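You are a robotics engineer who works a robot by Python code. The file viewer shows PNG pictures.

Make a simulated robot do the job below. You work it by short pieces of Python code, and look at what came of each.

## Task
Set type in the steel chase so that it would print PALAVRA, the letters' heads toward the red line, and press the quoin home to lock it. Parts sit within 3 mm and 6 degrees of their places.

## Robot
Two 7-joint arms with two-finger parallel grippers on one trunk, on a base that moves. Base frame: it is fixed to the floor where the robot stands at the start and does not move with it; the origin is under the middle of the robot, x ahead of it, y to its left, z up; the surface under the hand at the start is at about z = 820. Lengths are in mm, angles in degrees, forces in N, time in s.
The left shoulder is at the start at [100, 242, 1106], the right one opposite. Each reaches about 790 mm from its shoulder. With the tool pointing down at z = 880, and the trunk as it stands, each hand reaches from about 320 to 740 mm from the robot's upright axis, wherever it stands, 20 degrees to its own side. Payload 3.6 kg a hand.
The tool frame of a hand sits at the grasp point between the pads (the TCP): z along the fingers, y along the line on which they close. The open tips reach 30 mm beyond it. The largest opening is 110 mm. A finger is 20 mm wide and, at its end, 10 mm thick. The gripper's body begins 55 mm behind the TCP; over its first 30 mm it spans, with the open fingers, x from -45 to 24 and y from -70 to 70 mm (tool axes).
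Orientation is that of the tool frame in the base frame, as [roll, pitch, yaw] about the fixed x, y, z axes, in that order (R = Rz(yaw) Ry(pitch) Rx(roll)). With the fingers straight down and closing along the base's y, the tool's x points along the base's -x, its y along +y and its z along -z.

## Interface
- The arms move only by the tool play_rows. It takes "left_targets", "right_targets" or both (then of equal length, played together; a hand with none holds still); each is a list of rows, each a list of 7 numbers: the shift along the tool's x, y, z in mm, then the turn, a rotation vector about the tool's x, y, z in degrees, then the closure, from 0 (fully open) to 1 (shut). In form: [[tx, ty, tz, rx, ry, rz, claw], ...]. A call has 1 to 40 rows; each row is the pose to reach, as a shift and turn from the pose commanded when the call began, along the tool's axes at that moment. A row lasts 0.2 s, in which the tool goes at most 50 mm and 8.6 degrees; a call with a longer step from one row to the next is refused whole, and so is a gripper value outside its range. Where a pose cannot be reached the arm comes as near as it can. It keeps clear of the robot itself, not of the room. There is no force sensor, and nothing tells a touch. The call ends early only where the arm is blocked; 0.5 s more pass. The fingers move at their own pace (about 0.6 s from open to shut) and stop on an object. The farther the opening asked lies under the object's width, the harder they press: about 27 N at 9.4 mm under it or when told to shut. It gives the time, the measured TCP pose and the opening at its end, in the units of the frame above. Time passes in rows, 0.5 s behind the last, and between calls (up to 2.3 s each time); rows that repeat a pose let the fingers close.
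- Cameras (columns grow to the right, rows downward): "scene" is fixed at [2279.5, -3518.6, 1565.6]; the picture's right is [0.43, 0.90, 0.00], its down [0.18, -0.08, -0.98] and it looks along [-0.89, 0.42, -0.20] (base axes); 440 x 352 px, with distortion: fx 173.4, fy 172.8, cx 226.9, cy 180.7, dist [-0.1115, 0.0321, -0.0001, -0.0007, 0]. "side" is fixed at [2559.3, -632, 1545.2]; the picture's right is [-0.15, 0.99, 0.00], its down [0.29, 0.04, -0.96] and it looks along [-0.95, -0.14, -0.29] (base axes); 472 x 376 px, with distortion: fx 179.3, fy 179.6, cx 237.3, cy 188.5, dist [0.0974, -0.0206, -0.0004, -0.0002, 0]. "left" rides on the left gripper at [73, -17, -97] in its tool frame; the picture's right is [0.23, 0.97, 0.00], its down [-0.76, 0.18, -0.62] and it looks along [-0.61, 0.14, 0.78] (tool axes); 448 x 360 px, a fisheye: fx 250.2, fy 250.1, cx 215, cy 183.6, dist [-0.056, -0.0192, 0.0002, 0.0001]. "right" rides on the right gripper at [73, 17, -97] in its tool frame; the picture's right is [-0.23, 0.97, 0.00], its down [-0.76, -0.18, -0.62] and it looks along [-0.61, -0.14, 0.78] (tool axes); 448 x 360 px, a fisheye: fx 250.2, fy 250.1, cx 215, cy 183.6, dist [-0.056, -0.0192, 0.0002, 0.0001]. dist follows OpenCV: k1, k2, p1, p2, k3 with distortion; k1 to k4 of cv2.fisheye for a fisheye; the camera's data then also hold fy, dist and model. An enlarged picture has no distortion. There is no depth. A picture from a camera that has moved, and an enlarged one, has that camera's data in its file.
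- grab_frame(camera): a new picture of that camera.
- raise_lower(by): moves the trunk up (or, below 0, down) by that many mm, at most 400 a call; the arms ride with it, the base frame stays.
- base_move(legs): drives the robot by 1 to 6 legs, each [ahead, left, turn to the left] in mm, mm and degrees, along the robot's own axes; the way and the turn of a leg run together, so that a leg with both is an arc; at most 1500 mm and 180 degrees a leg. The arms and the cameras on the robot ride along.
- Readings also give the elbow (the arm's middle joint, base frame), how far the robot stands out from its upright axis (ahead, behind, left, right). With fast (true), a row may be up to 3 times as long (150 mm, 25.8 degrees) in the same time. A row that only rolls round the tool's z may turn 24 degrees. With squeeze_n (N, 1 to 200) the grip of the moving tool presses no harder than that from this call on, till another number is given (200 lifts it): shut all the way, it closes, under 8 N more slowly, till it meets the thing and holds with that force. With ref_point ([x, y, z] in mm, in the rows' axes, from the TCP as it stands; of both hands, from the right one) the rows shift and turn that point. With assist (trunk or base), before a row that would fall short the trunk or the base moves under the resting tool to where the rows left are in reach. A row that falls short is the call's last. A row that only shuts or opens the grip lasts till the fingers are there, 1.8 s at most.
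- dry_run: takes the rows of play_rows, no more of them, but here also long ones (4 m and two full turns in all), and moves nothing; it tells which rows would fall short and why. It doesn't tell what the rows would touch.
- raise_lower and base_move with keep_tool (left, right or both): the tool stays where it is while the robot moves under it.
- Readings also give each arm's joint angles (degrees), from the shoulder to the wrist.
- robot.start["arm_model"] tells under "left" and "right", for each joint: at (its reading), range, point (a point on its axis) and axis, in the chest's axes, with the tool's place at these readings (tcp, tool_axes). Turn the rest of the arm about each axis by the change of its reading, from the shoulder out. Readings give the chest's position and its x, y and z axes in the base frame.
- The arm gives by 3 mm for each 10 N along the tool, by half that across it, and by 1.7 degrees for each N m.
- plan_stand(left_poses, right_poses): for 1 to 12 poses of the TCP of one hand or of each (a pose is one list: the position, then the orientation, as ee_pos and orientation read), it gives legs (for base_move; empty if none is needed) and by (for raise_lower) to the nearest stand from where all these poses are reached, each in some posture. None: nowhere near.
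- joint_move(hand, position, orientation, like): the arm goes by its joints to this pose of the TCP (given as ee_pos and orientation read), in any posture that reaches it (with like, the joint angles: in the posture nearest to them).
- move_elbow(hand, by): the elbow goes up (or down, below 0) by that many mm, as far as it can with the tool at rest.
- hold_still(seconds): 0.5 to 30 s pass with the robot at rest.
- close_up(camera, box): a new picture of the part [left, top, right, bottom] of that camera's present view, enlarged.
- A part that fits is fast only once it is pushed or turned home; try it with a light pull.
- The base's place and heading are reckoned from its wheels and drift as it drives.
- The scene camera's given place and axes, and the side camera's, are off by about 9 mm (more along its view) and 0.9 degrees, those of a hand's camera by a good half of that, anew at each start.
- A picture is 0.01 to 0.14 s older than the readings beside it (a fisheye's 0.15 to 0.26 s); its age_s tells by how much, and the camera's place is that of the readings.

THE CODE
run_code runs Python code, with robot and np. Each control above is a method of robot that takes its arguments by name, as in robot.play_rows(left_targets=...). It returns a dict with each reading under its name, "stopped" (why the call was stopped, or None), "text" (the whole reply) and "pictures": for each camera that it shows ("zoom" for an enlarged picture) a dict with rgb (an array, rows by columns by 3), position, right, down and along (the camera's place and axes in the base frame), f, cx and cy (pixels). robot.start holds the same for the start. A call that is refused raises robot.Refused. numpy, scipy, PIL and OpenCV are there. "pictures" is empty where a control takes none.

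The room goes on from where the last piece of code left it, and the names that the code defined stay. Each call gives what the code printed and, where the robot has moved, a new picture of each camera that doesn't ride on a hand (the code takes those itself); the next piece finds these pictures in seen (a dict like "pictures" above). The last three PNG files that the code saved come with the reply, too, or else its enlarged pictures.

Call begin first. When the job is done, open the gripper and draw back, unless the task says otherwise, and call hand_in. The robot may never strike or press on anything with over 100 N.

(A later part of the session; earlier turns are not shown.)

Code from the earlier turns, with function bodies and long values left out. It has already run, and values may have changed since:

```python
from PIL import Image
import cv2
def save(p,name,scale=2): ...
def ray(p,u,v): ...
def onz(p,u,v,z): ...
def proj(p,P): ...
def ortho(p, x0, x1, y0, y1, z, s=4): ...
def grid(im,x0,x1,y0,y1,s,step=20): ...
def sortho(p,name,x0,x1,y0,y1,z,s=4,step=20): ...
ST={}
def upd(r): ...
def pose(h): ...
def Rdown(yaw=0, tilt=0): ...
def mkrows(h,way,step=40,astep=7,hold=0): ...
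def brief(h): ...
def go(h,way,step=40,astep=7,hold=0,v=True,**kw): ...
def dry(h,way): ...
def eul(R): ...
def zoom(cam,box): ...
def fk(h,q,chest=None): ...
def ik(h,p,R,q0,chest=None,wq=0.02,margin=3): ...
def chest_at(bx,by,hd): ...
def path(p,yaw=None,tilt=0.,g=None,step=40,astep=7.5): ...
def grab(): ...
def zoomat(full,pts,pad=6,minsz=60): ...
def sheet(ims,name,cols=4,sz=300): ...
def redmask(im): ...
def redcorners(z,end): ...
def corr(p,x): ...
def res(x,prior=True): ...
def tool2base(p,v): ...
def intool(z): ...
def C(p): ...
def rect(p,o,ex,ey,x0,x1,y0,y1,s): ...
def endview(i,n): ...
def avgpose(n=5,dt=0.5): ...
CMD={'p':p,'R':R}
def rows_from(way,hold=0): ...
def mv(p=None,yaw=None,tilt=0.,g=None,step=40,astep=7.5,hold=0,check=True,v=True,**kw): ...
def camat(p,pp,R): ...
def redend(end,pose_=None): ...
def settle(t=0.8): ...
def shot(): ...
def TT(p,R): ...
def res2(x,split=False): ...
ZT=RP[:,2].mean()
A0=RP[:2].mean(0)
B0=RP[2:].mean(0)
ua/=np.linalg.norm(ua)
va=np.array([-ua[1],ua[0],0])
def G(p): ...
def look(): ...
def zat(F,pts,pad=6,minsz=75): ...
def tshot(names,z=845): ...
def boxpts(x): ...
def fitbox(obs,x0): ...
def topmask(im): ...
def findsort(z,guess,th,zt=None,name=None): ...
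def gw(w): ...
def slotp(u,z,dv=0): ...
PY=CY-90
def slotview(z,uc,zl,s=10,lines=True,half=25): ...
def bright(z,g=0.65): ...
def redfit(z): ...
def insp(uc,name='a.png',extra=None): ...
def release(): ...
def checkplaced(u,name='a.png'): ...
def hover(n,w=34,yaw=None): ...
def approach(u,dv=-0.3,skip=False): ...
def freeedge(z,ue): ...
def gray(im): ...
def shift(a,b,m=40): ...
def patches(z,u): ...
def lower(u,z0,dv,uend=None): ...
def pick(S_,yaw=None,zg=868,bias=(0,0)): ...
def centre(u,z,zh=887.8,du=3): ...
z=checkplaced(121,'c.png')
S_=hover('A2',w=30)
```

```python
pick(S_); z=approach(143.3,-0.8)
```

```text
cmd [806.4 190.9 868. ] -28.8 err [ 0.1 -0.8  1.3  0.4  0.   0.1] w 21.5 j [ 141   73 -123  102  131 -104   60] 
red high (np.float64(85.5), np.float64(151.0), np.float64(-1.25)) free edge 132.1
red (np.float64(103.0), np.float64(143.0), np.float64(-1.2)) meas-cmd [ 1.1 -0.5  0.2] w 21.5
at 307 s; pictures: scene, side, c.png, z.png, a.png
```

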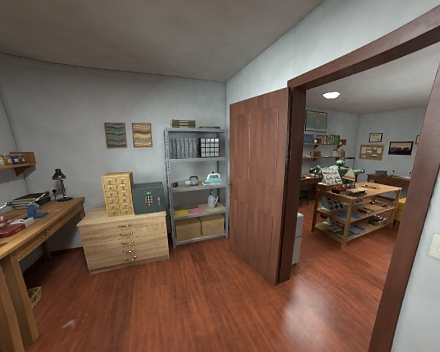

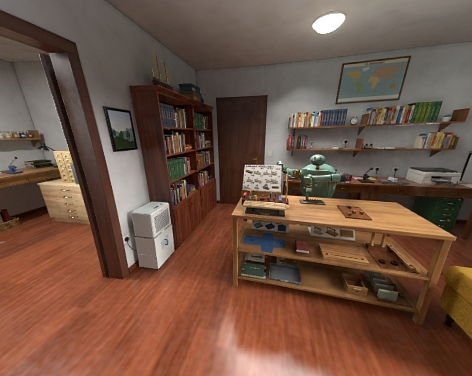

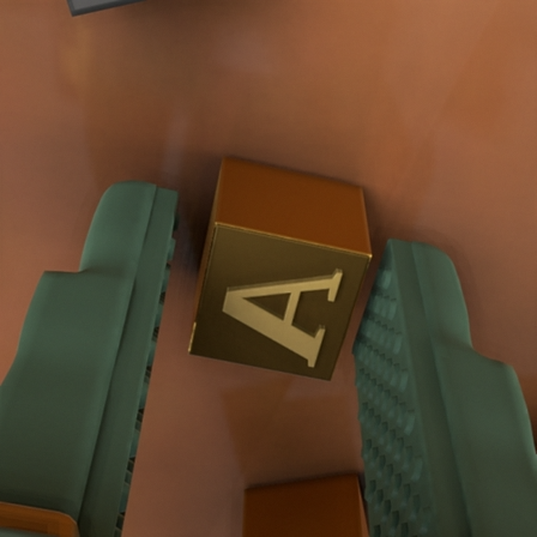

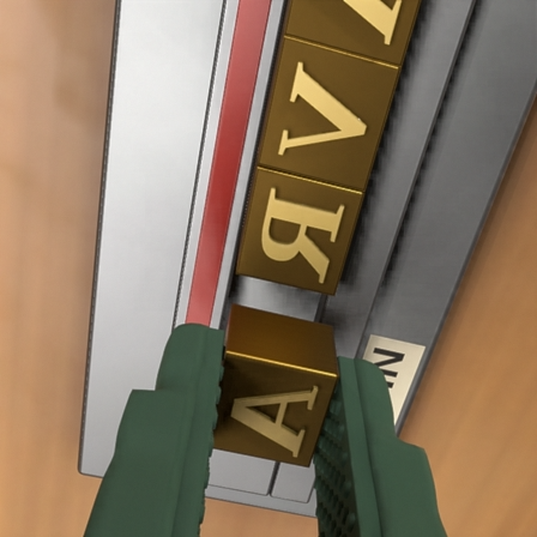

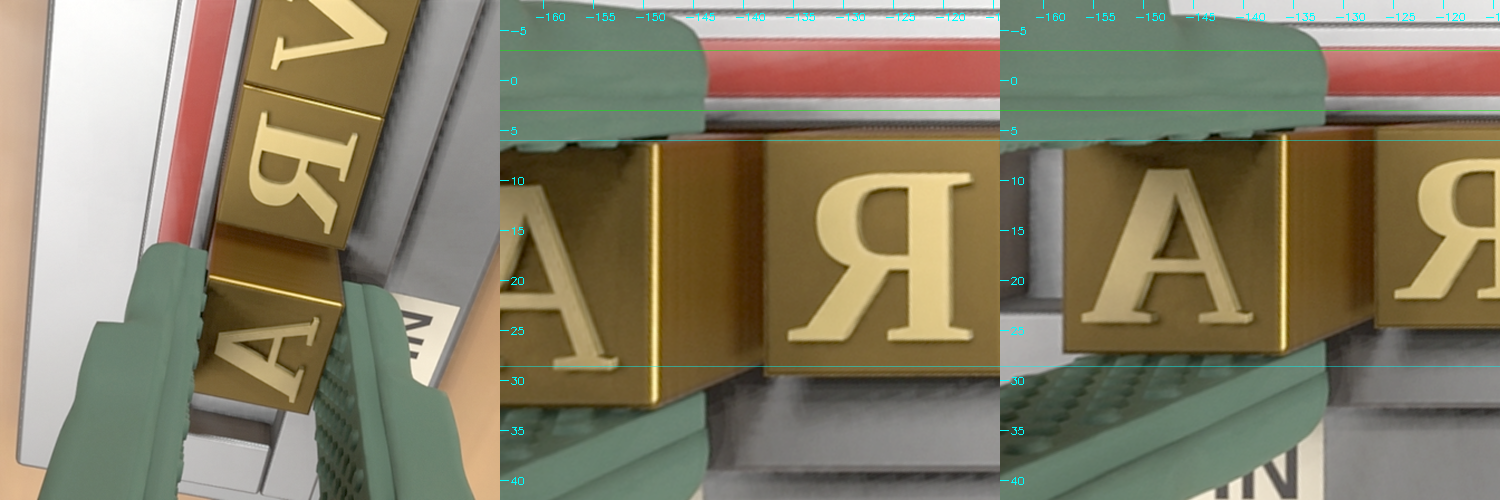

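```python
z1=lower(143.3,z,-1.15,uend=142.4)
```

```text
red (np.float64(102.0), np.float64(138.0), np.float64(-1.1)) meas-cmd [ 0.8 -0.2  0.8] w 21.5
883 neighbour [0.2 0.2 1. ] held [0. 0. 1.]
red (np.float64(101.0), np.float64(134.5), np.float64(-1.05)) meas-cmd [0.6 1.  0.2] w 21.5
877.6 neighbour [0.2  0.2  0.99] held [0. 0. 1.]
red (np.float64(97.0), np.float64(130.5), np.float64(-1.1)) meas-cmd [ 0.6 -0.5 -0.7] w 21.5
end neighbour [-0.2   0.3   0.98] held [0. 0. 1.]
at 313 s; pictures: scene, side, a.png
```

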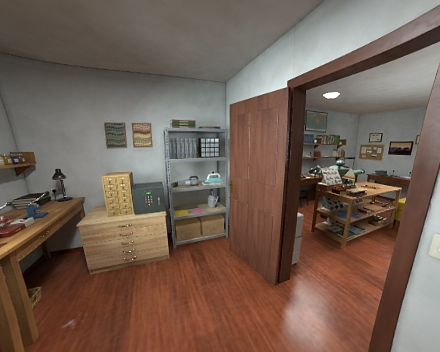

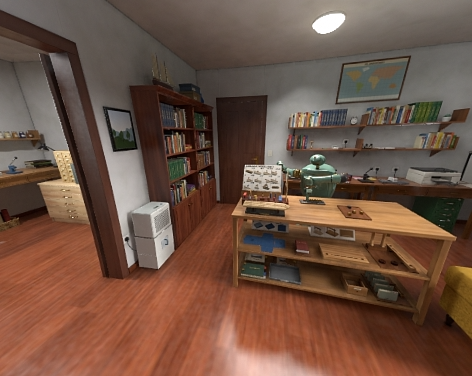

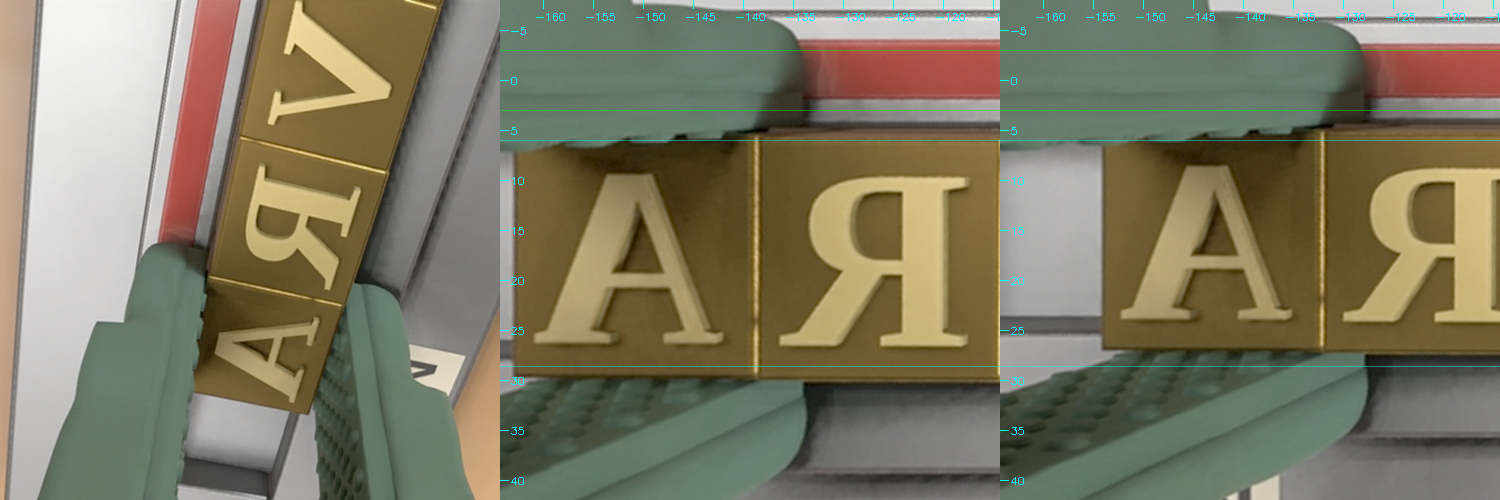

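```python
release(); z=checkplaced(165,'c.png'); print(freeedge(z,154))
mv([CMD['p'][0],CMD['p'][1],930],v=False)
mv([748,270,930],-94,g=0,v=False)
mv([750,262,905],-94,tilt=20)
F=look(); zq1=zat(F,[[748.5,190,836]],minsz=70)
mv([748,190,940],-94,v=False)
mv([690,193,930],-4,v=False); mv([680,194,905],-4,tilt=20)
F=look(); zq2=zat(F,[[748.5,190,836]],minsz=70)
sheet([bright(zq1,.55)['rgb'],bright(zq2,.55)['rgb']],'a.png',2,650)
```

```text
red (np.float64(119.0), np.float64(145.5), np.float64(-1.5))
153.9
cmd [750. 262. 905.] -94 err [ 1.  -0.5  1.2  0.2 -0.   0.1] w 109.9 j [ 136   98 -104  110  143 -112  -13] 
cmd [680. 194. 905.] -4 err [ 2.2 -0.3  0.7  0.2  0.1 -0. ] w 109.9 j [ 137   92 -105  144  120 -116  116]
at 328 s; pictures: scene, side, c.png, a.png
```

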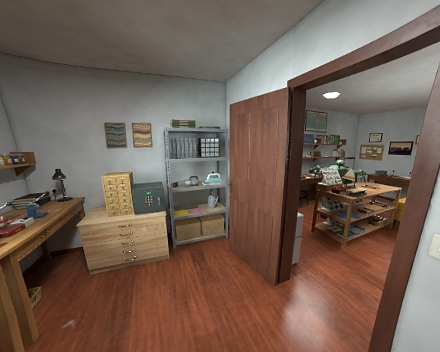

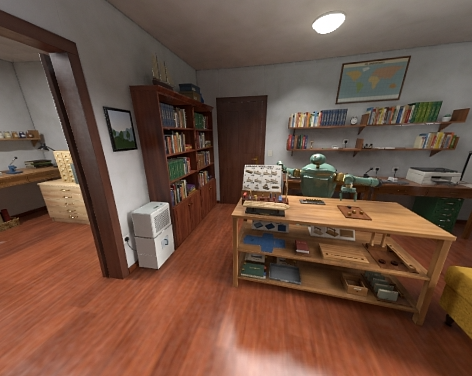

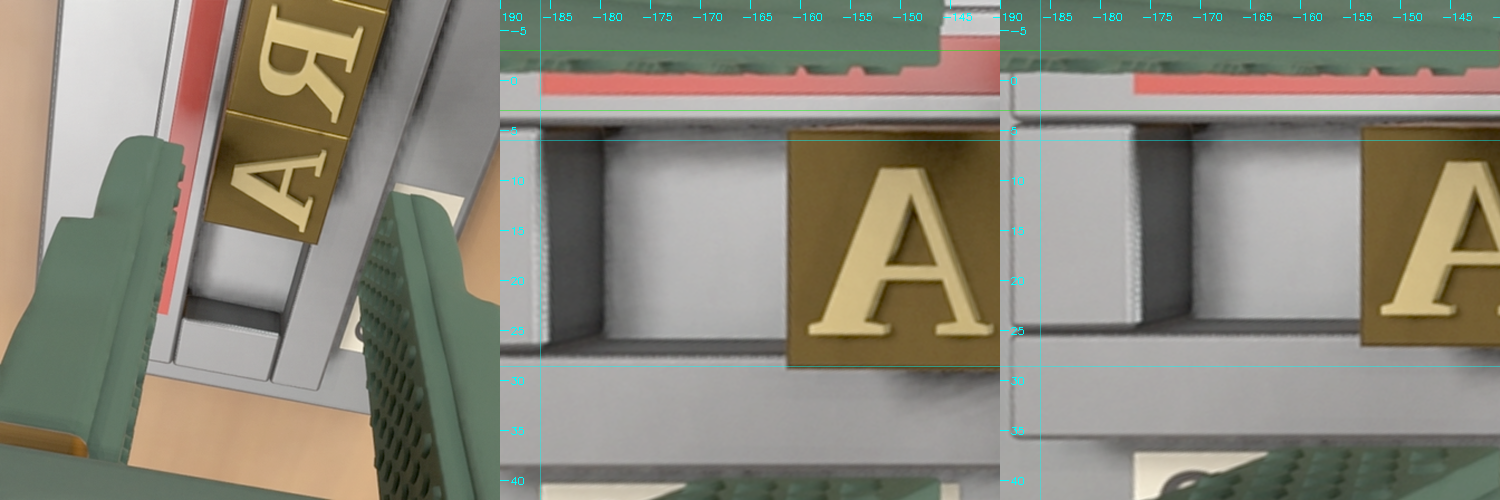

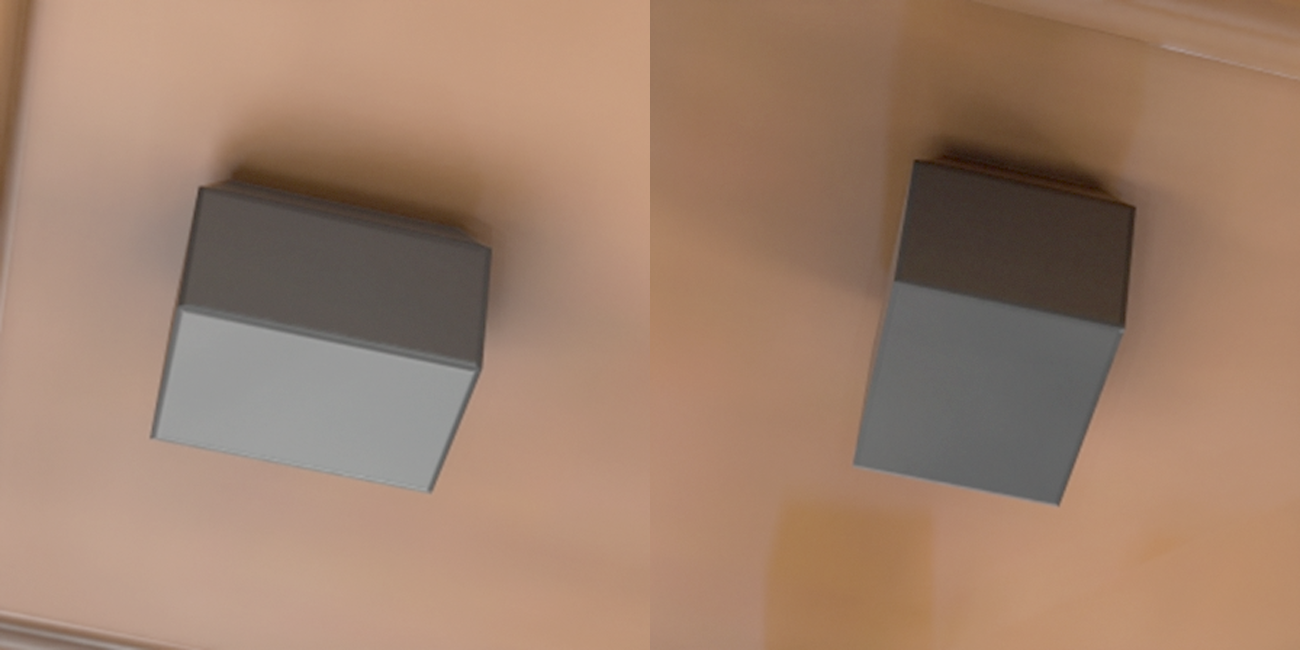

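```python
mv([720,192,930],-4,v=False)
mv([748.5,190,897],-3.75,g=gw(32))
F=look(); z=zat(F,[[748.5,190,842]],minsz=110)
_tm=topmask
def topmask(im):
    im=cv2.GaussianBlur(np.asarray(im).astype(np.uint8),(0,0),1.0).astype(float)
    return ((abs(im[...,0]-im[...,2])<0.14*im[...,0]+3)&(abs(im[...,1]-im[...,0])<0.12*im[...,0]+2)&(im[...,1]>50)).astype(np.uint8)
Q_,im=findsort(z,[748.5,190],-3.75,zt=845); qmask=topmask; topmask=_tm
sheet([z['rgb'],im],'b.png',2,480)
```

```text
cmd [748.5 190.  897. ] -3.8 err [-0.3 -0.8  0.4  0.1 -0.   0. ] w 81.9 j [ 130   80 -105  114  135 -116   99] 
sort 747.04 189.59 ang -4.3 size 21.9 28.9
at 331 s; pictures: scene, side, b.png
```

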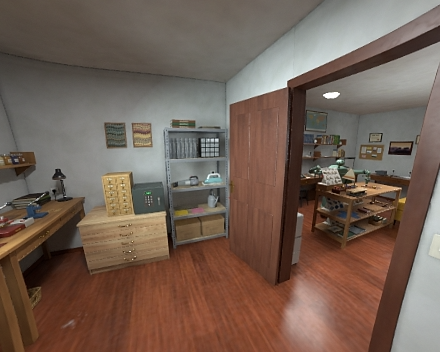

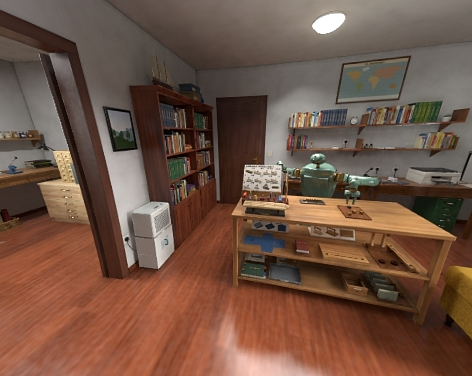

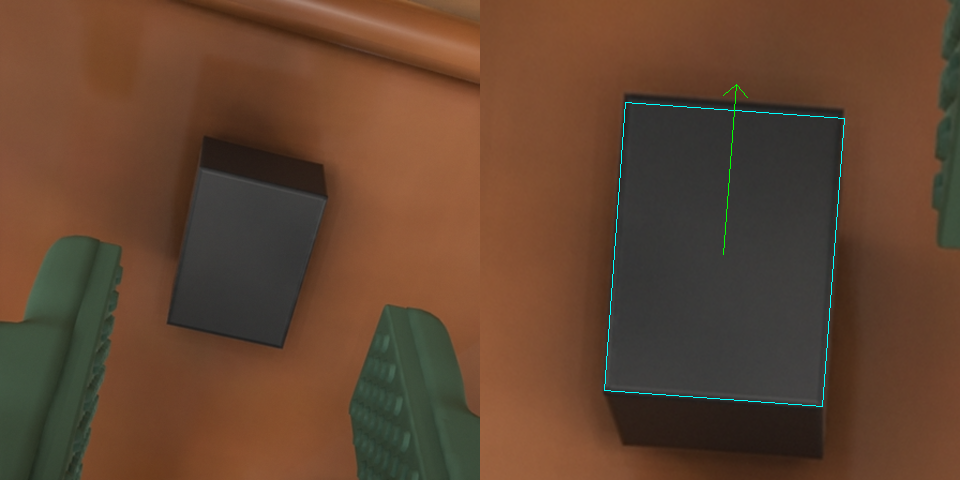

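```python
Q_[0]+=0.45
mv(g=gw(32),hold=3,check=False)
pick(Q_,yaw=-4.1,zg=867.5)
mv(slotp(170,930,-1.2),PY,v=False)
mv(slotp(170,906,-1.2),step=15,v=False)
F=look(); z=zat(F,[tool2base(F,[5,-3,40])],minsz=150); print(redfit(z),freeedge(z,154)); zb=bright(z)
sheet([zb['rgb'],slotview(zb,168,CMD['p'][2]-22.5)],'a.png',2,600)
```

```text
cmd [748.5 190.  897. ] -3.8 err [ 0.7 -0.1  1.4 -0.   0.   0.2] w 31.7 j [ 130   80 -105  114  135 -116  100] 
cmd [747.5 189.6 867.5] -4.1 err [-1.6  0.6  0.4  0.1  0.2 -0.1] w 21.6 j [ 125   80 -106  115  129 -110   96] 
(np.float64(116.5), np.float64(174.5), np.float64(-1.2)) 153.8
at 344 s; pictures: scene, side, c.png, a.png
```

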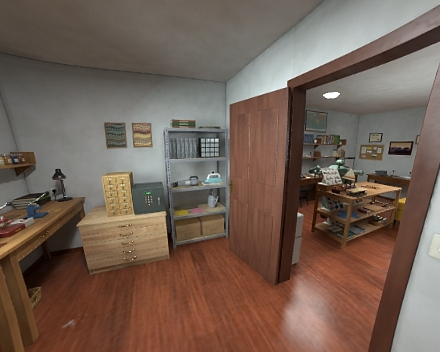

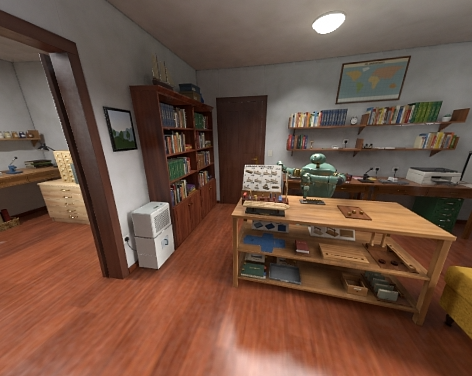

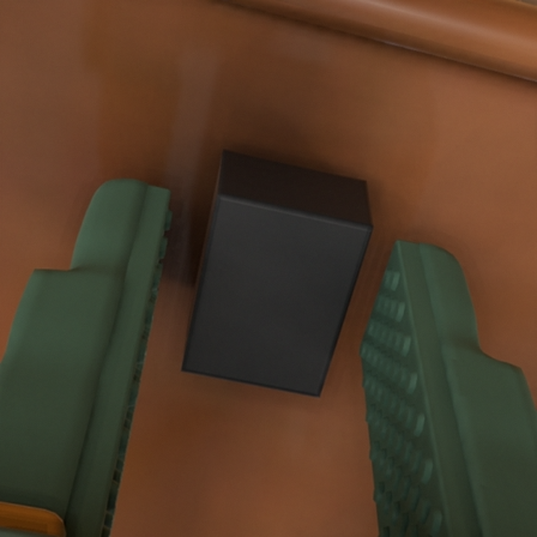

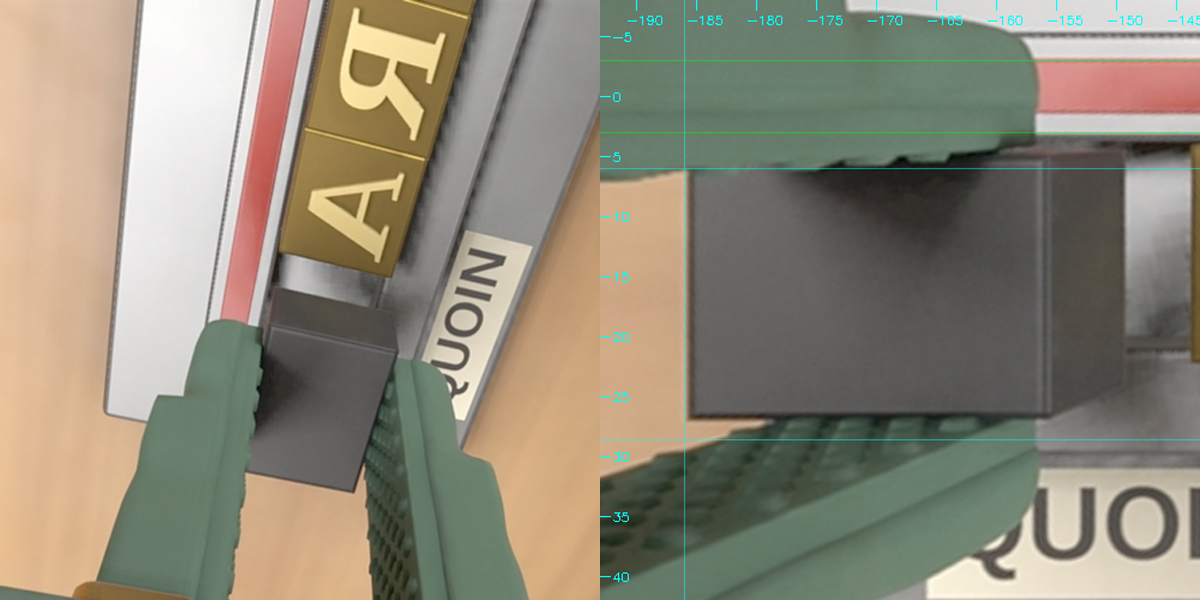

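```python
def qinsp(name='a.png'):
    F=look(); z=zat(F,[tool2base(F,[5,-3,34])],minsz=125); zb=bright(z); pm,Rm=pose('left')
    nb=rect(z,[A0[0],A0[1],ZT+14],ua,va,143-12,143+12,5,29,10)
    p,R=z['tool']; hd=rect(z,p+R.apply([0,0,22.5]),R.apply([-1,0,0]),R.apply([0,1,0]),-22,22,-14,14,10)
    sheet([zb['rgb'],slotview(zb,168,ZT),slotview(zb,168,CMD['p'][2]-22.5)],name,3,500)
    print('z',CMD['p'][2],'red',redfit(z),'meas-cmd',(pm-CMD['p']).round(1),'w',ST['left_width']); return z,nb,hd
mv(slotp(169.5,900,-1.3),step=3,v=False); q0=qinsp()
mv(slotp(169.5,888,-1.3),step=2,v=False); q1=qinsp('b.png'); print(shift(q0[1],q1[1]),shift(q0[2],q1[2]))
```

```text
z 900.0 red (np.float64(128.5), np.float64(171.5), np.float64(-0.75)) meas-cmd [-0.3 -0.   0.3] w 21.6
z 888.0 red (np.float64(126.0), np.float64(163.0), np.float64(-0.6)) meas-cmd [-0.4 -0.8  0.6] w 21.6
[-0.2   0.2   0.99] [0.   0.   0.97]
at 348 s; pictures: scene, side, a.png, b.png
```

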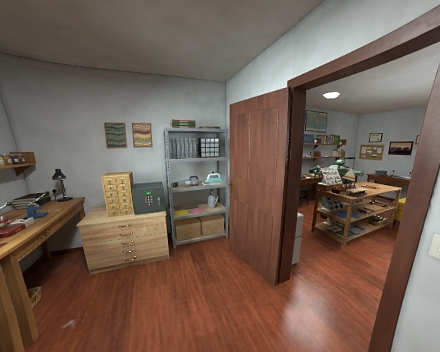

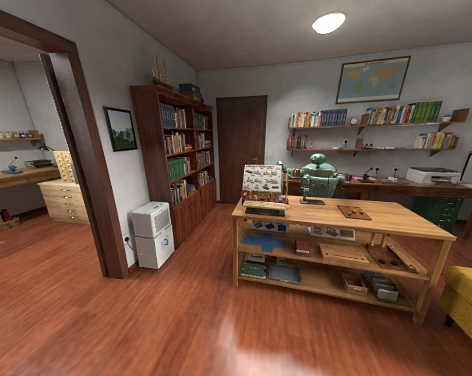

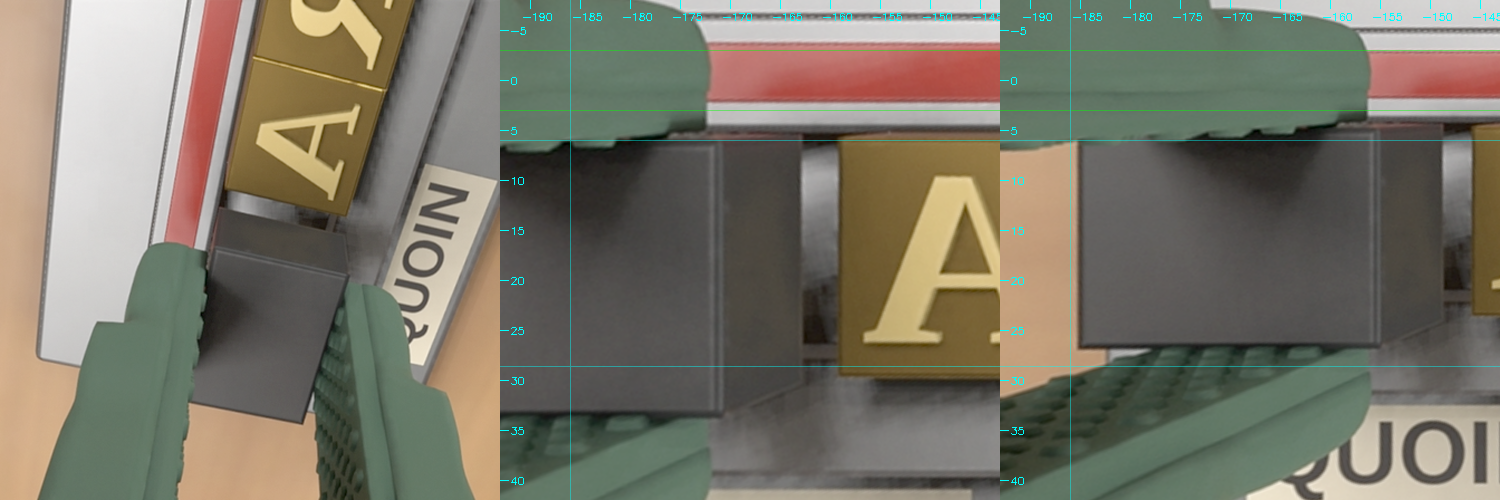

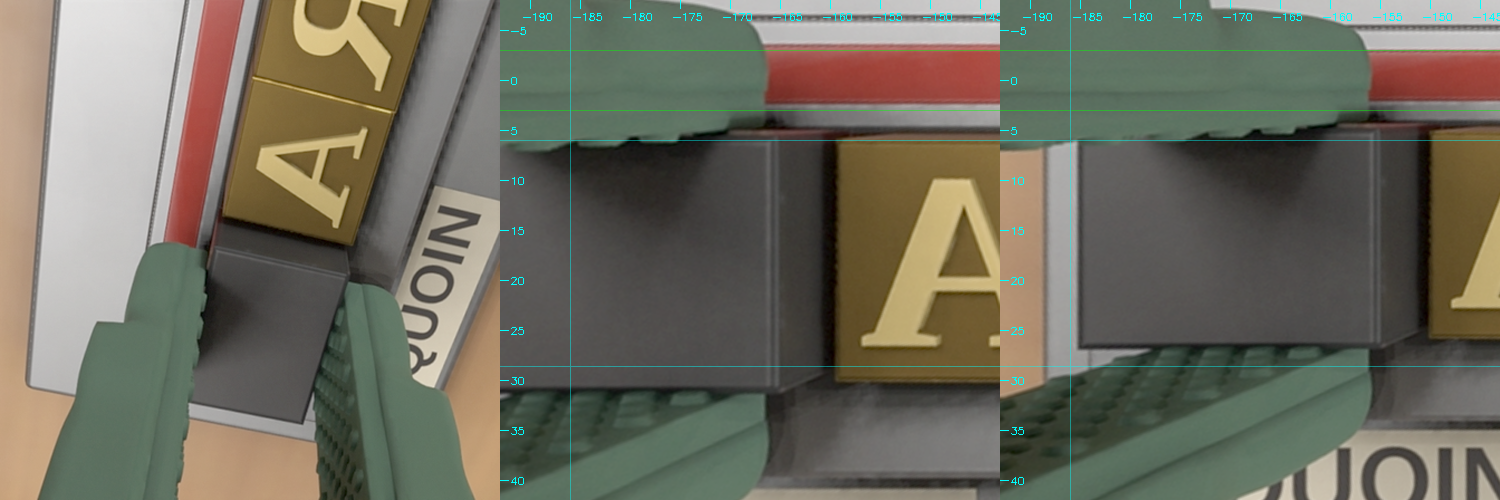

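```python
for zz in(886,883,880,878,876):
    mv(slotp(169.5,zz,-0.9),step=1,v=False); q=qinsp(); a,b=shift(q1[1],q[1]),shift(q1[2],q[2]); print('  ',a,b)
    if a[0]<-1.3 or abs(b[:2]).max()>0.6: break
```

```text
z 886.0 red (np.float64(125.5), np.float64(164.5), np.float64(-0.7)) meas-cmd [-0.8 -0.6 -0.1] w 21.6
   [ 0.5  -0.1   0.99] [0.2  0.   0.84]
z 883.0 red (np.float64(125.0), np.float64(161.0), np.float64(-1.1)) meas-cmd [ 0.2  0.4 -0.3] w 21.6
   [ 1.   -0.5   0.99] [0.   0.   0.85]
z 880.0 red (np.float64(124.5), np.float64(159.0), np.float64(-0.8)) meas-cmd [-0.2 -0.6 -0.8] w 21.6
   [ 0.3  -0.2   0.99] [0.   0.   0.81]
z 878.0 red (np.float64(124.0), np.float64(158.5), np.float64(-0.8)) meas-cmd [ 0.1 -0.6 -1. ] w 21.6
   [ 0.   -0.1   0.99] [0.   0.   0.76]
z 876.0 red (np.float64(123.5), np.float64(158.5), np.float64(-0.75)) meas-cmd [-0.1 -0.6  0. ] w 21.6
   [ 0.4  -0.1   0.99] [ 0.   -0.1   0.76]
at 356 s; pictures: scene, side, a.png
```

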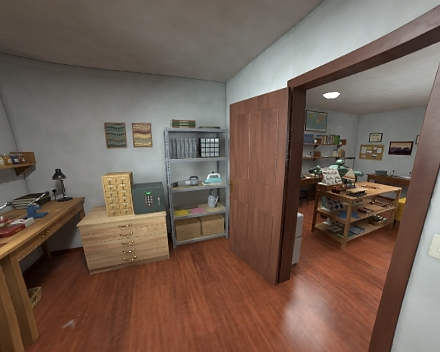

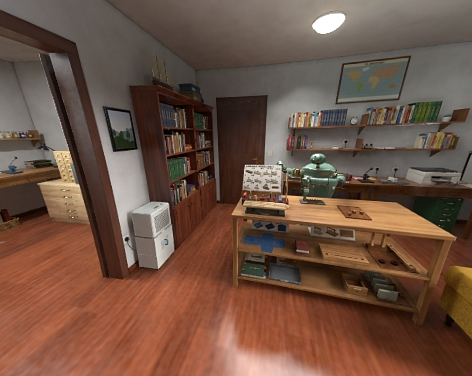

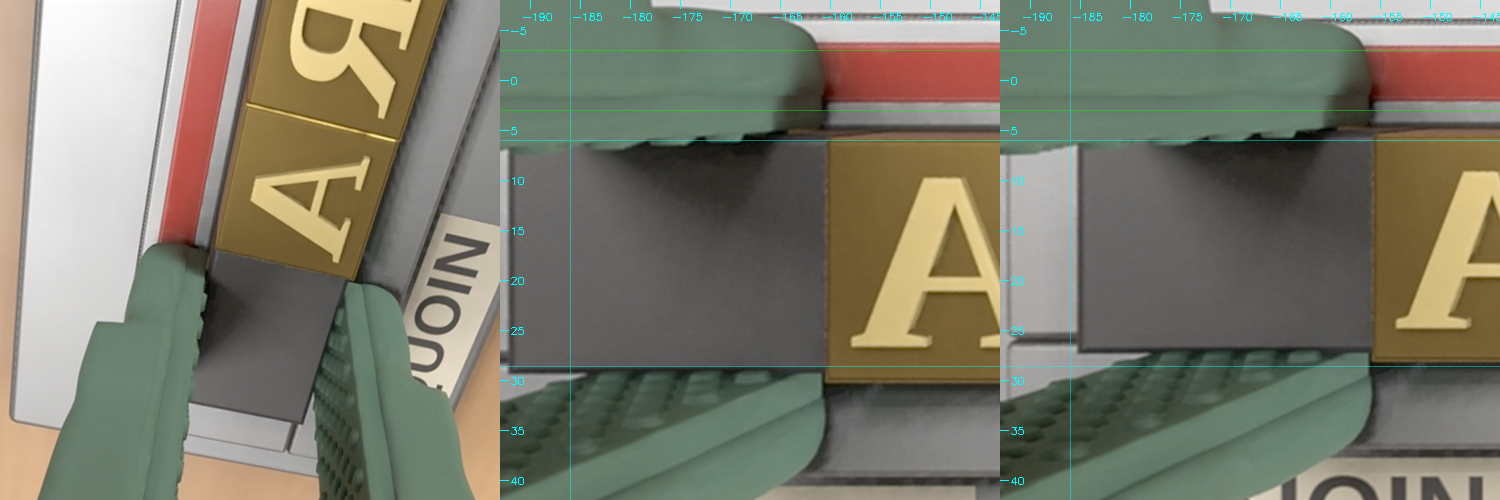

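```python
release()
F=look(); zbefore=zat(F,[slotp(168,850)],minsz=100)
mv(g=1,hold=5,squeeze_n=10,check=False)
mv(slotp(170,887,-0.8),step=5,v=False); p0=qinsp('b.png')
for zz in(884,882,880,878):
    mv(slotp(170,zz,-0.8),step=1,hold=1,v=False); q=qinsp(); print('   ',shift(p0[1],q[1]))
    if pose('left')[0][2]-zz>8: break
```

```text
cmd [ 633.7 -193.8  901. ] -91.7 err [ 0.7 -0.5  0.   0.3 -0.1  0.1] w 0.0 j [ 114   12  -89   84  134 -115   48] 
z 887.0 red (np.float64(126.5), np.float64(185.5), np.float64(-0.85)) meas-cmd [-1.2 -0.4 -0.9] w 0.0
z 884.0 red (np.float64(126.0), np.float64(186.0), np.float64(-1.15)) meas-cmd [ 1.7 -0.3 -0.2] w 0.0
    [ 0.3  -0.2   0.99]
z 882.0 red (np.float64(125.5), np.float64(184.0), np.float64(-1.35)) meas-cmd [ 1.  -0.7  2.3] w 0.0
    [-1.1  -0.8   0.98]
z 880.0 red (np.float64(125.0), np.float64(182.5), np.float64(-1.3)) meas-cmd [ 0.9 -0.5  4.3] w 0.0
    [-1.7  -1.    0.92]
z 878.0 red (np.float64(125.0), np.float64(181.5), np.float64(-1.25)) meas-cmd [ 0.8 -0.5  6.3] w 0.0
    [-2.4  -1.2   0.84]
at 370 s; pictures: scene, side, b.png, a.png
```

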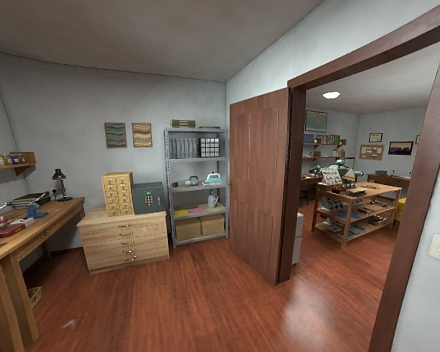

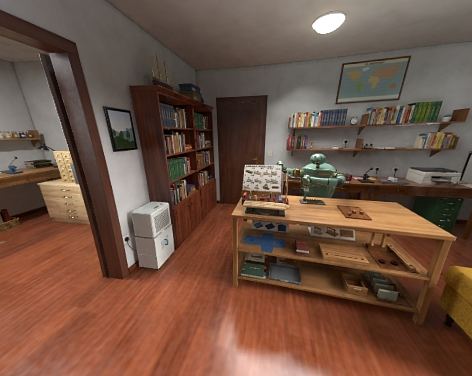

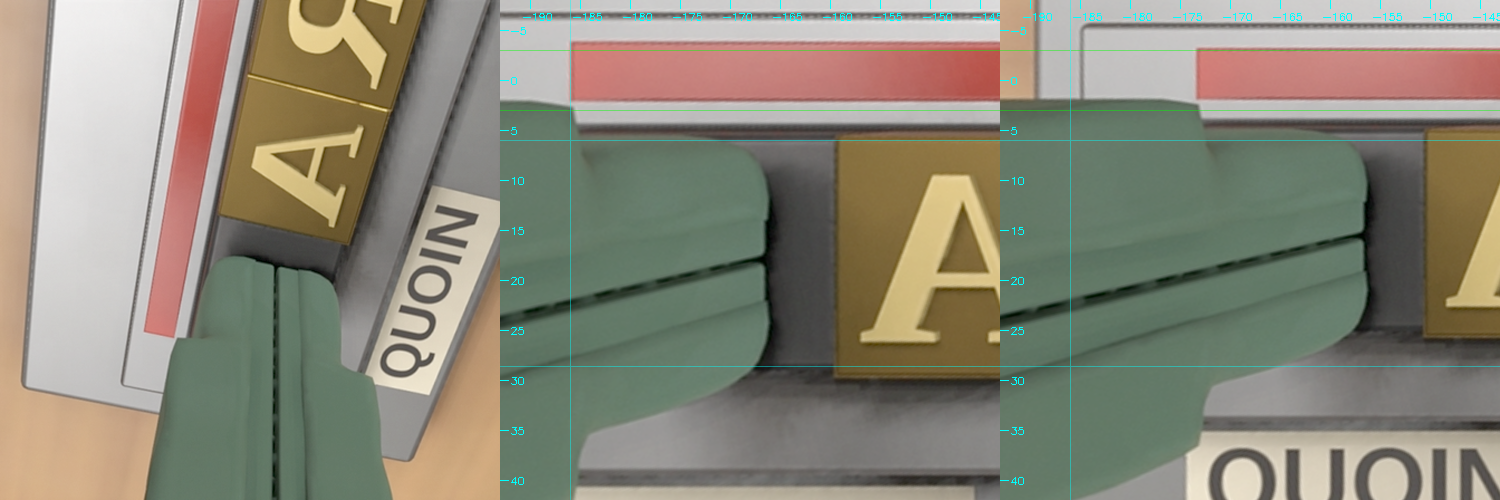

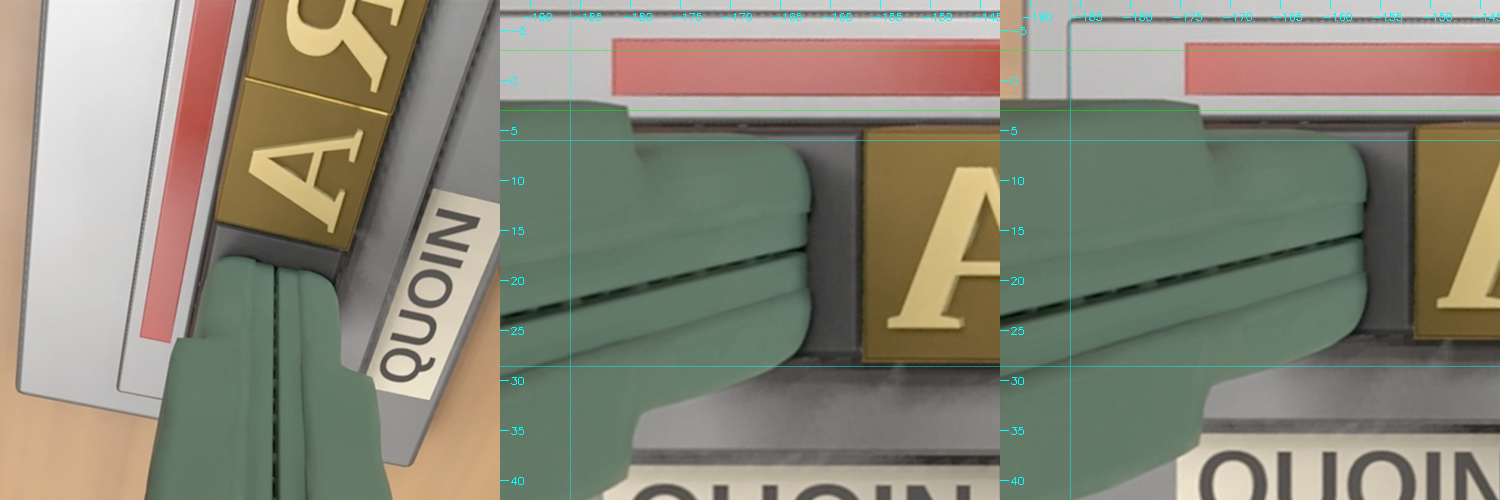

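```python
mv(slotp(170,875,-0.8),step=1,hold=3); settle(); print(pose('left')[0])
mv(slotp(170,890,-0.8),step=3,v=False)
mv(slotp(169.5,901,-0.9),g=gw(32),step=5,hold=5)
F=look(); zafter=zat(F,[slotp(168,850)],minsz=100)
sheet([bright(zbefore)['rgb'],slotview(bright(zbefore),168,854),bright(zafter)['rgb'],slotview(bright(zafter),168,854)],'a.png',2,500)
```

```text
cmd [ 633.8 -194.3  875. ] -91.7 err [ 0.8 -0.5  9.3 -0.  -0.2  0.1] w 0.0 j [ 111   12  -88   84  130 -114   48] 
[ 634.6 -194.8  884.3]
cmd [ 633.7 -193.8  901. ] -91.7 err [ 0.8 -0.3  0.2  0.2 -0.1  0.1] w 32.2 j [ 114   12  -88   84  134 -115   49]
at 376 s; pictures: scene, side, a.png
```

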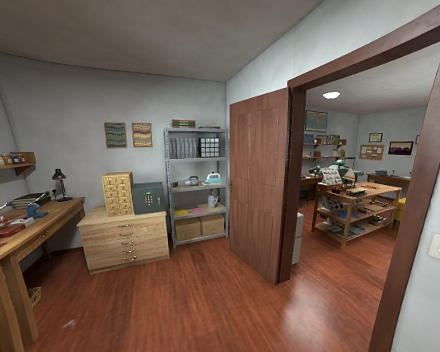

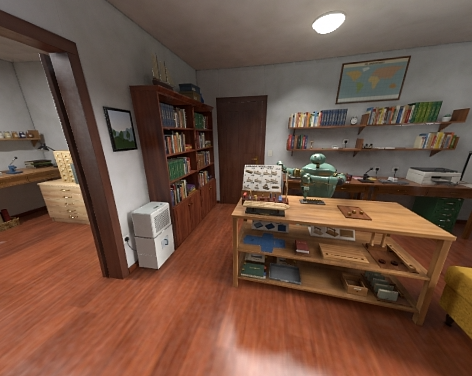

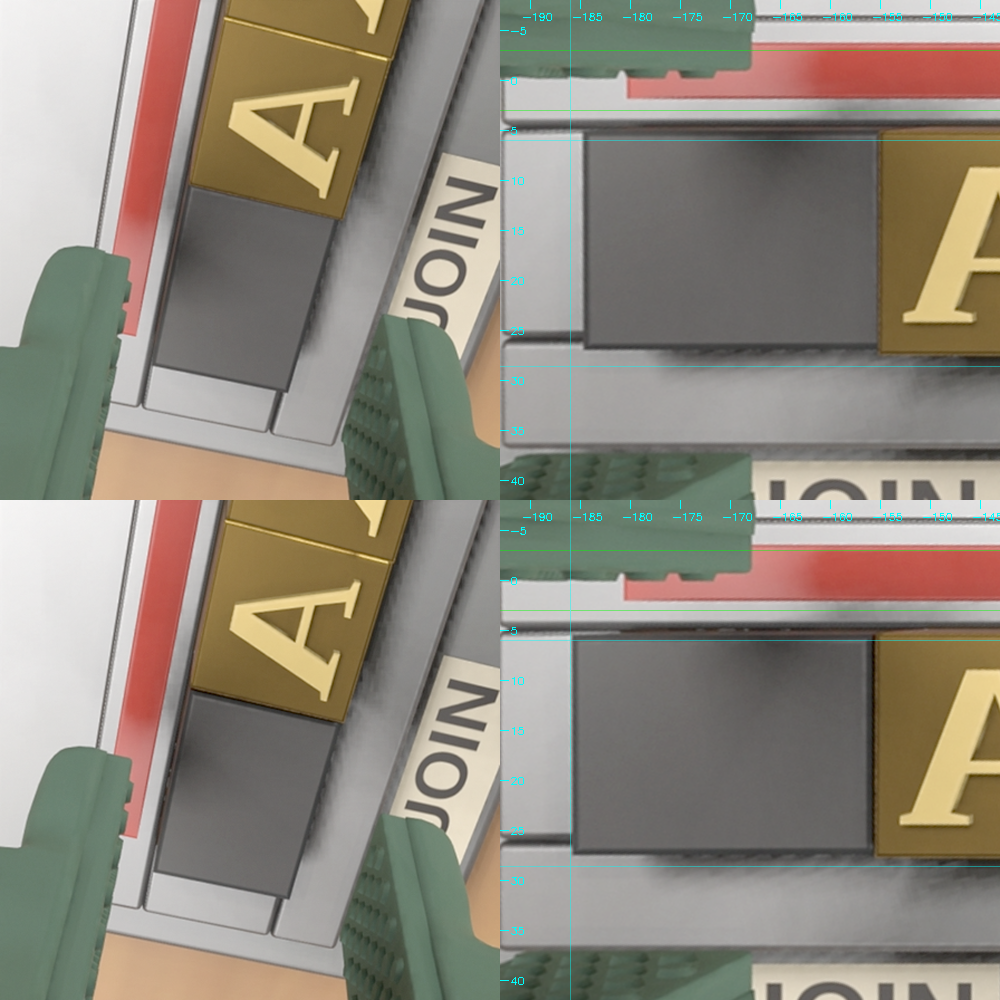

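```python
mv(slotp(170.5,876.5,-0.8),step=5,hold=1,v=False)
mv(g=1,hold=8,squeeze_n=3,check=False); settle(1.5); print(ST['left_width'])
F=look(); t0=zat(F,[slotp(170,850)],minsz=100); m0=pose('left')[0]
mv(slotp(170.5,879,-0.8),step=0.6,hold=1)
F=look(); t1=zat(F,[slotp(170,850)],minsz=100); m1=pose('left')[0]; print(m0,m1)
sheet([bright(t0)['rgb'],slotview(bright(t0),168,854),bright(t1)['rgb'],slotview(bright(t1),168,854)],'a.png',2,500)
```

```text
cmd [ 633.8 -194.8  876.5] -91.7 err [ 1.2 -0.5 -0.6  0.2 -0.1  0.1] w 21.9 j [ 111   12  -88   84  130 -114   48] 
21.9
cmd [ 633.8 -194.8  879. ] -91.7 err [ 1.2 -0.4 -3.   0.2 -0.   0.1] w 22.0 j [ 111   12  -88   84  130 -114   48] 
[ 635.  -195.3  875.9] [ 635.1 -195.1  876.2]
at 385 s; pictures: scene, side, a.png
```

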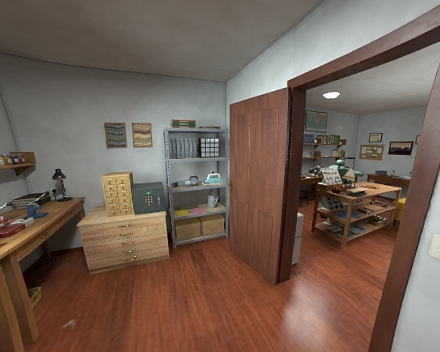

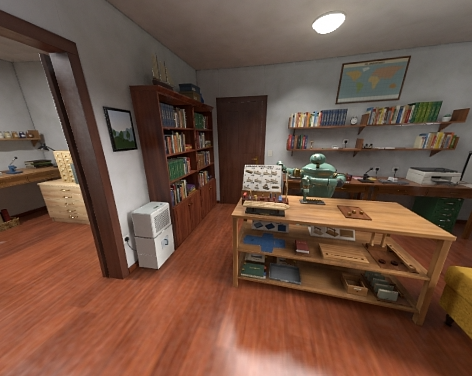

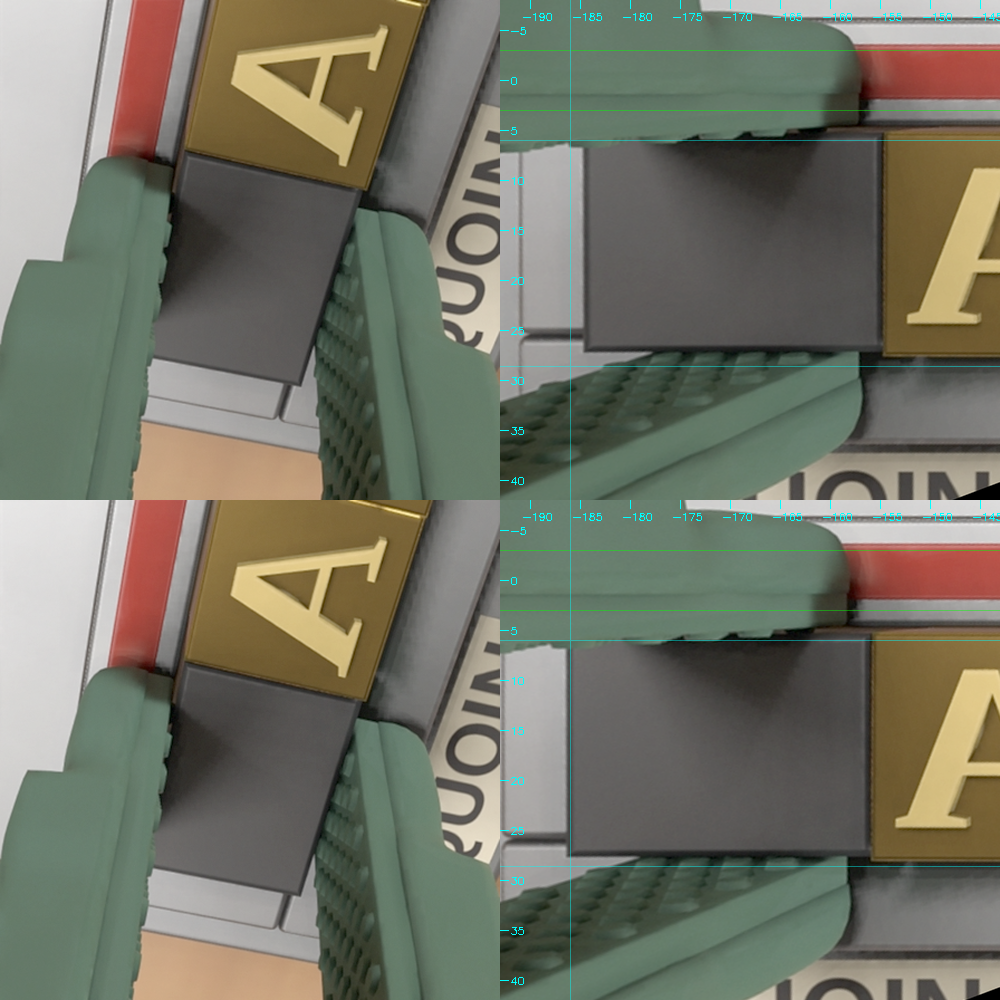

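```python
mv(slotp(170.5,876.5,-0.8),step=1,hold=1,v=False)
mv(g=gw(40),hold=4,squeeze_n=200,check=False)
mv(slotp(170.5,905,-0.8),step=8,v=False)
mv([660,-118,955],-2,g=0)
F=look(); zA=zat(F,[slotp(-15,850),slotp(100,850)],minsz=75); zB=zat(F,[slotp(85,850),slotp(200,850)],minsz=75)
cA=redcorners(zA,'A'); cB=redcorners(zB,'B'); print([np.mean([onz(z,*u,ZT) for u in c],0).round(1) for z,c in((zA,cA),(zB,cB)) if c is not None],A0,B0)
imA=rect(zA,[A0[0],A0[1],ZT+13],-ua,va,-93,20,-20,55,6); imB=rect(zB,[A0[0],A0[1],ZT+13],-ua,va,-206,-93,-20,55,6)
full=np.hstack([imB,imA]); Image.fromarray(np.vstack([full,full[:,::-1]])).save('a.png')
mv([830,185,990],-2)
F=look(); sortho(F,'o.png',690,990,70,310,848,2.5,20)
```

```text
cmd [ 633.8 -194.8  876.5] -91.7 err [-0.5 -0.5  0.3  0.1 -0.   0.1] w 40.0 j [ 111   12  -88   84  130 -113   48] 
cmd [ 660. -118.  955.] -2 err [ 0.6  0.6 -0.3 -0.  -0.2 -0. ] w 110.0 j [ 136   24 -108   95  146 -100  124] 
[array([622. , -23.9, 843.6]), array([ 616.2, -209.8,  843.6])] [622.29319564 -23.86123251 843.95373214] [ 616.74763375 -209.86159208  843.2608592 ]
cmd [830. 185. 990.] -2 err [-0.3 -0.4  2.3  0.1 -0.   0.1] w 110.0 j [ 144   65 -112   88  149 -127   94]
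at 395 s; pictures: scene, side, a.png, o.png
```

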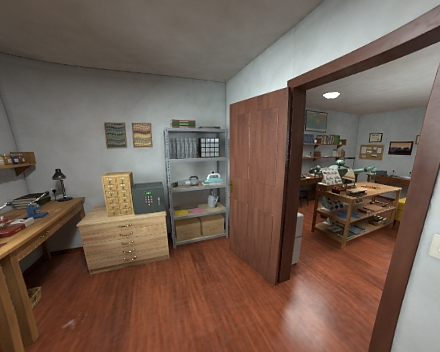

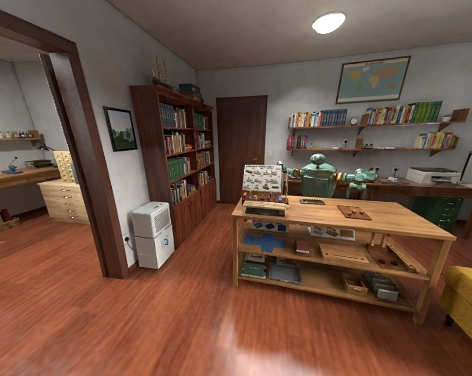

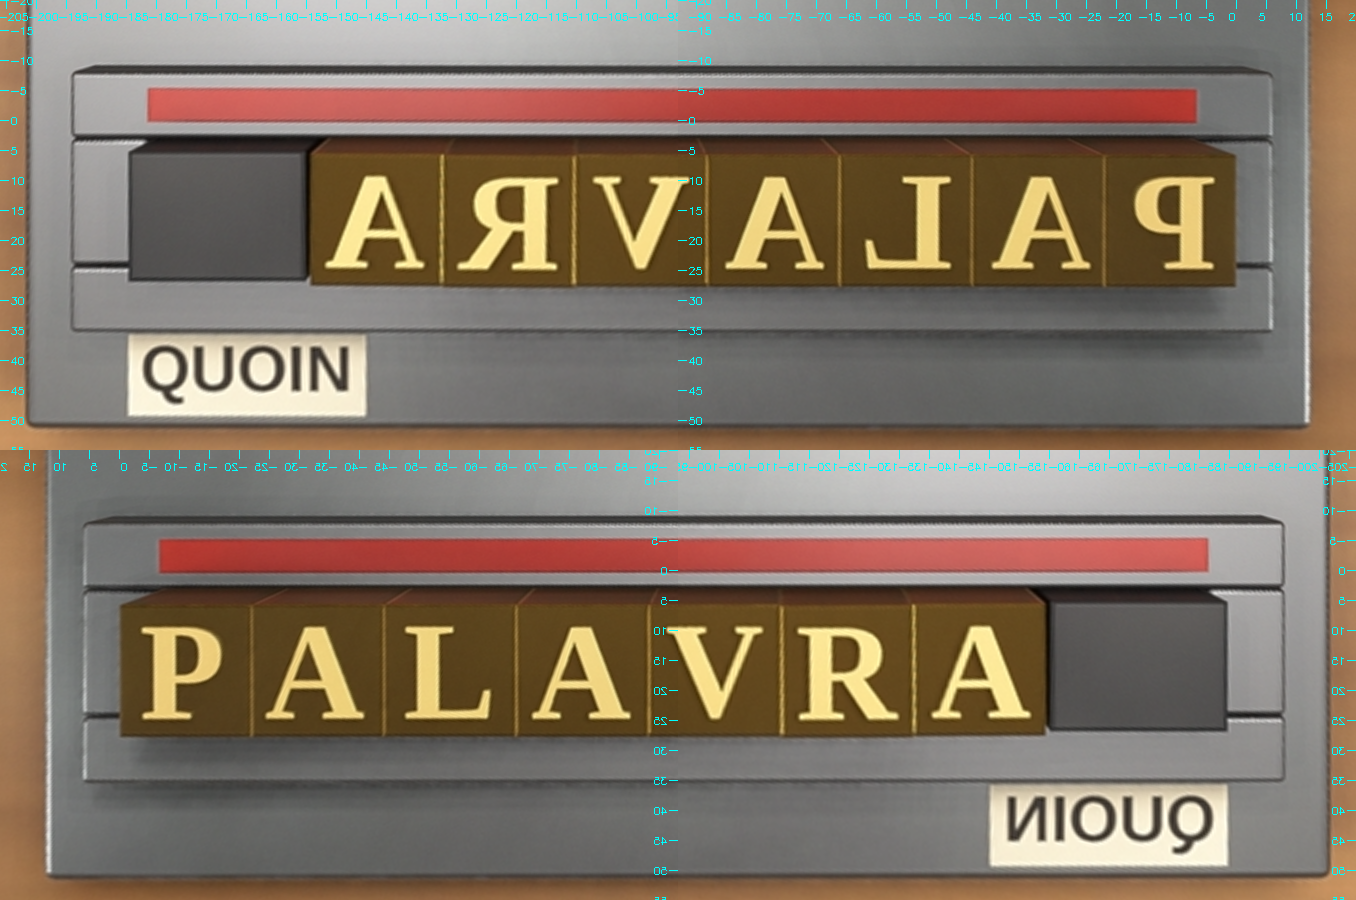

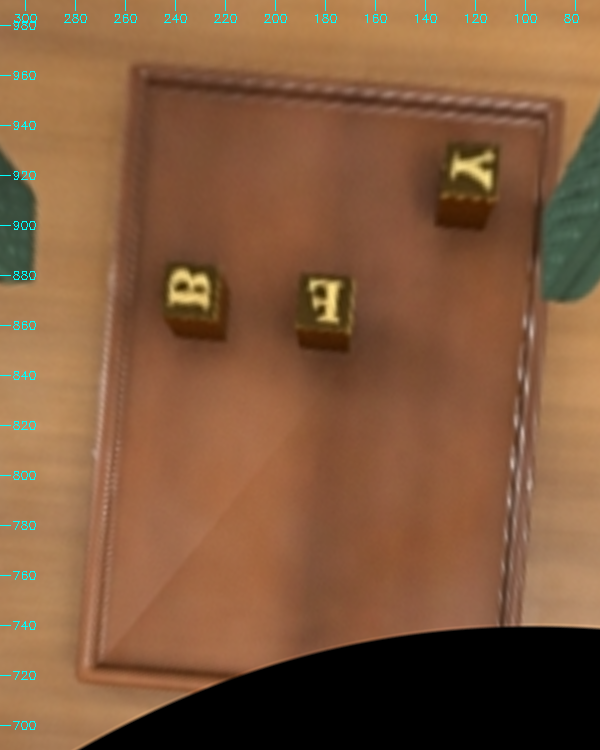

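```python
mv([720,200,1020],-30)
settle(1.5); z=zoom('side',[270,165,380,240]); save(z,'z.png',2)
```

```text
cmd [ 720.  200. 1020.] -30 err [-1.3 -0.1 -0.7 -0.1 -0.3  0.1] w 110.0 j [ 159   76 -115  113  164 -139   90]
at 398 s; pictures: scene, side, z.png
```

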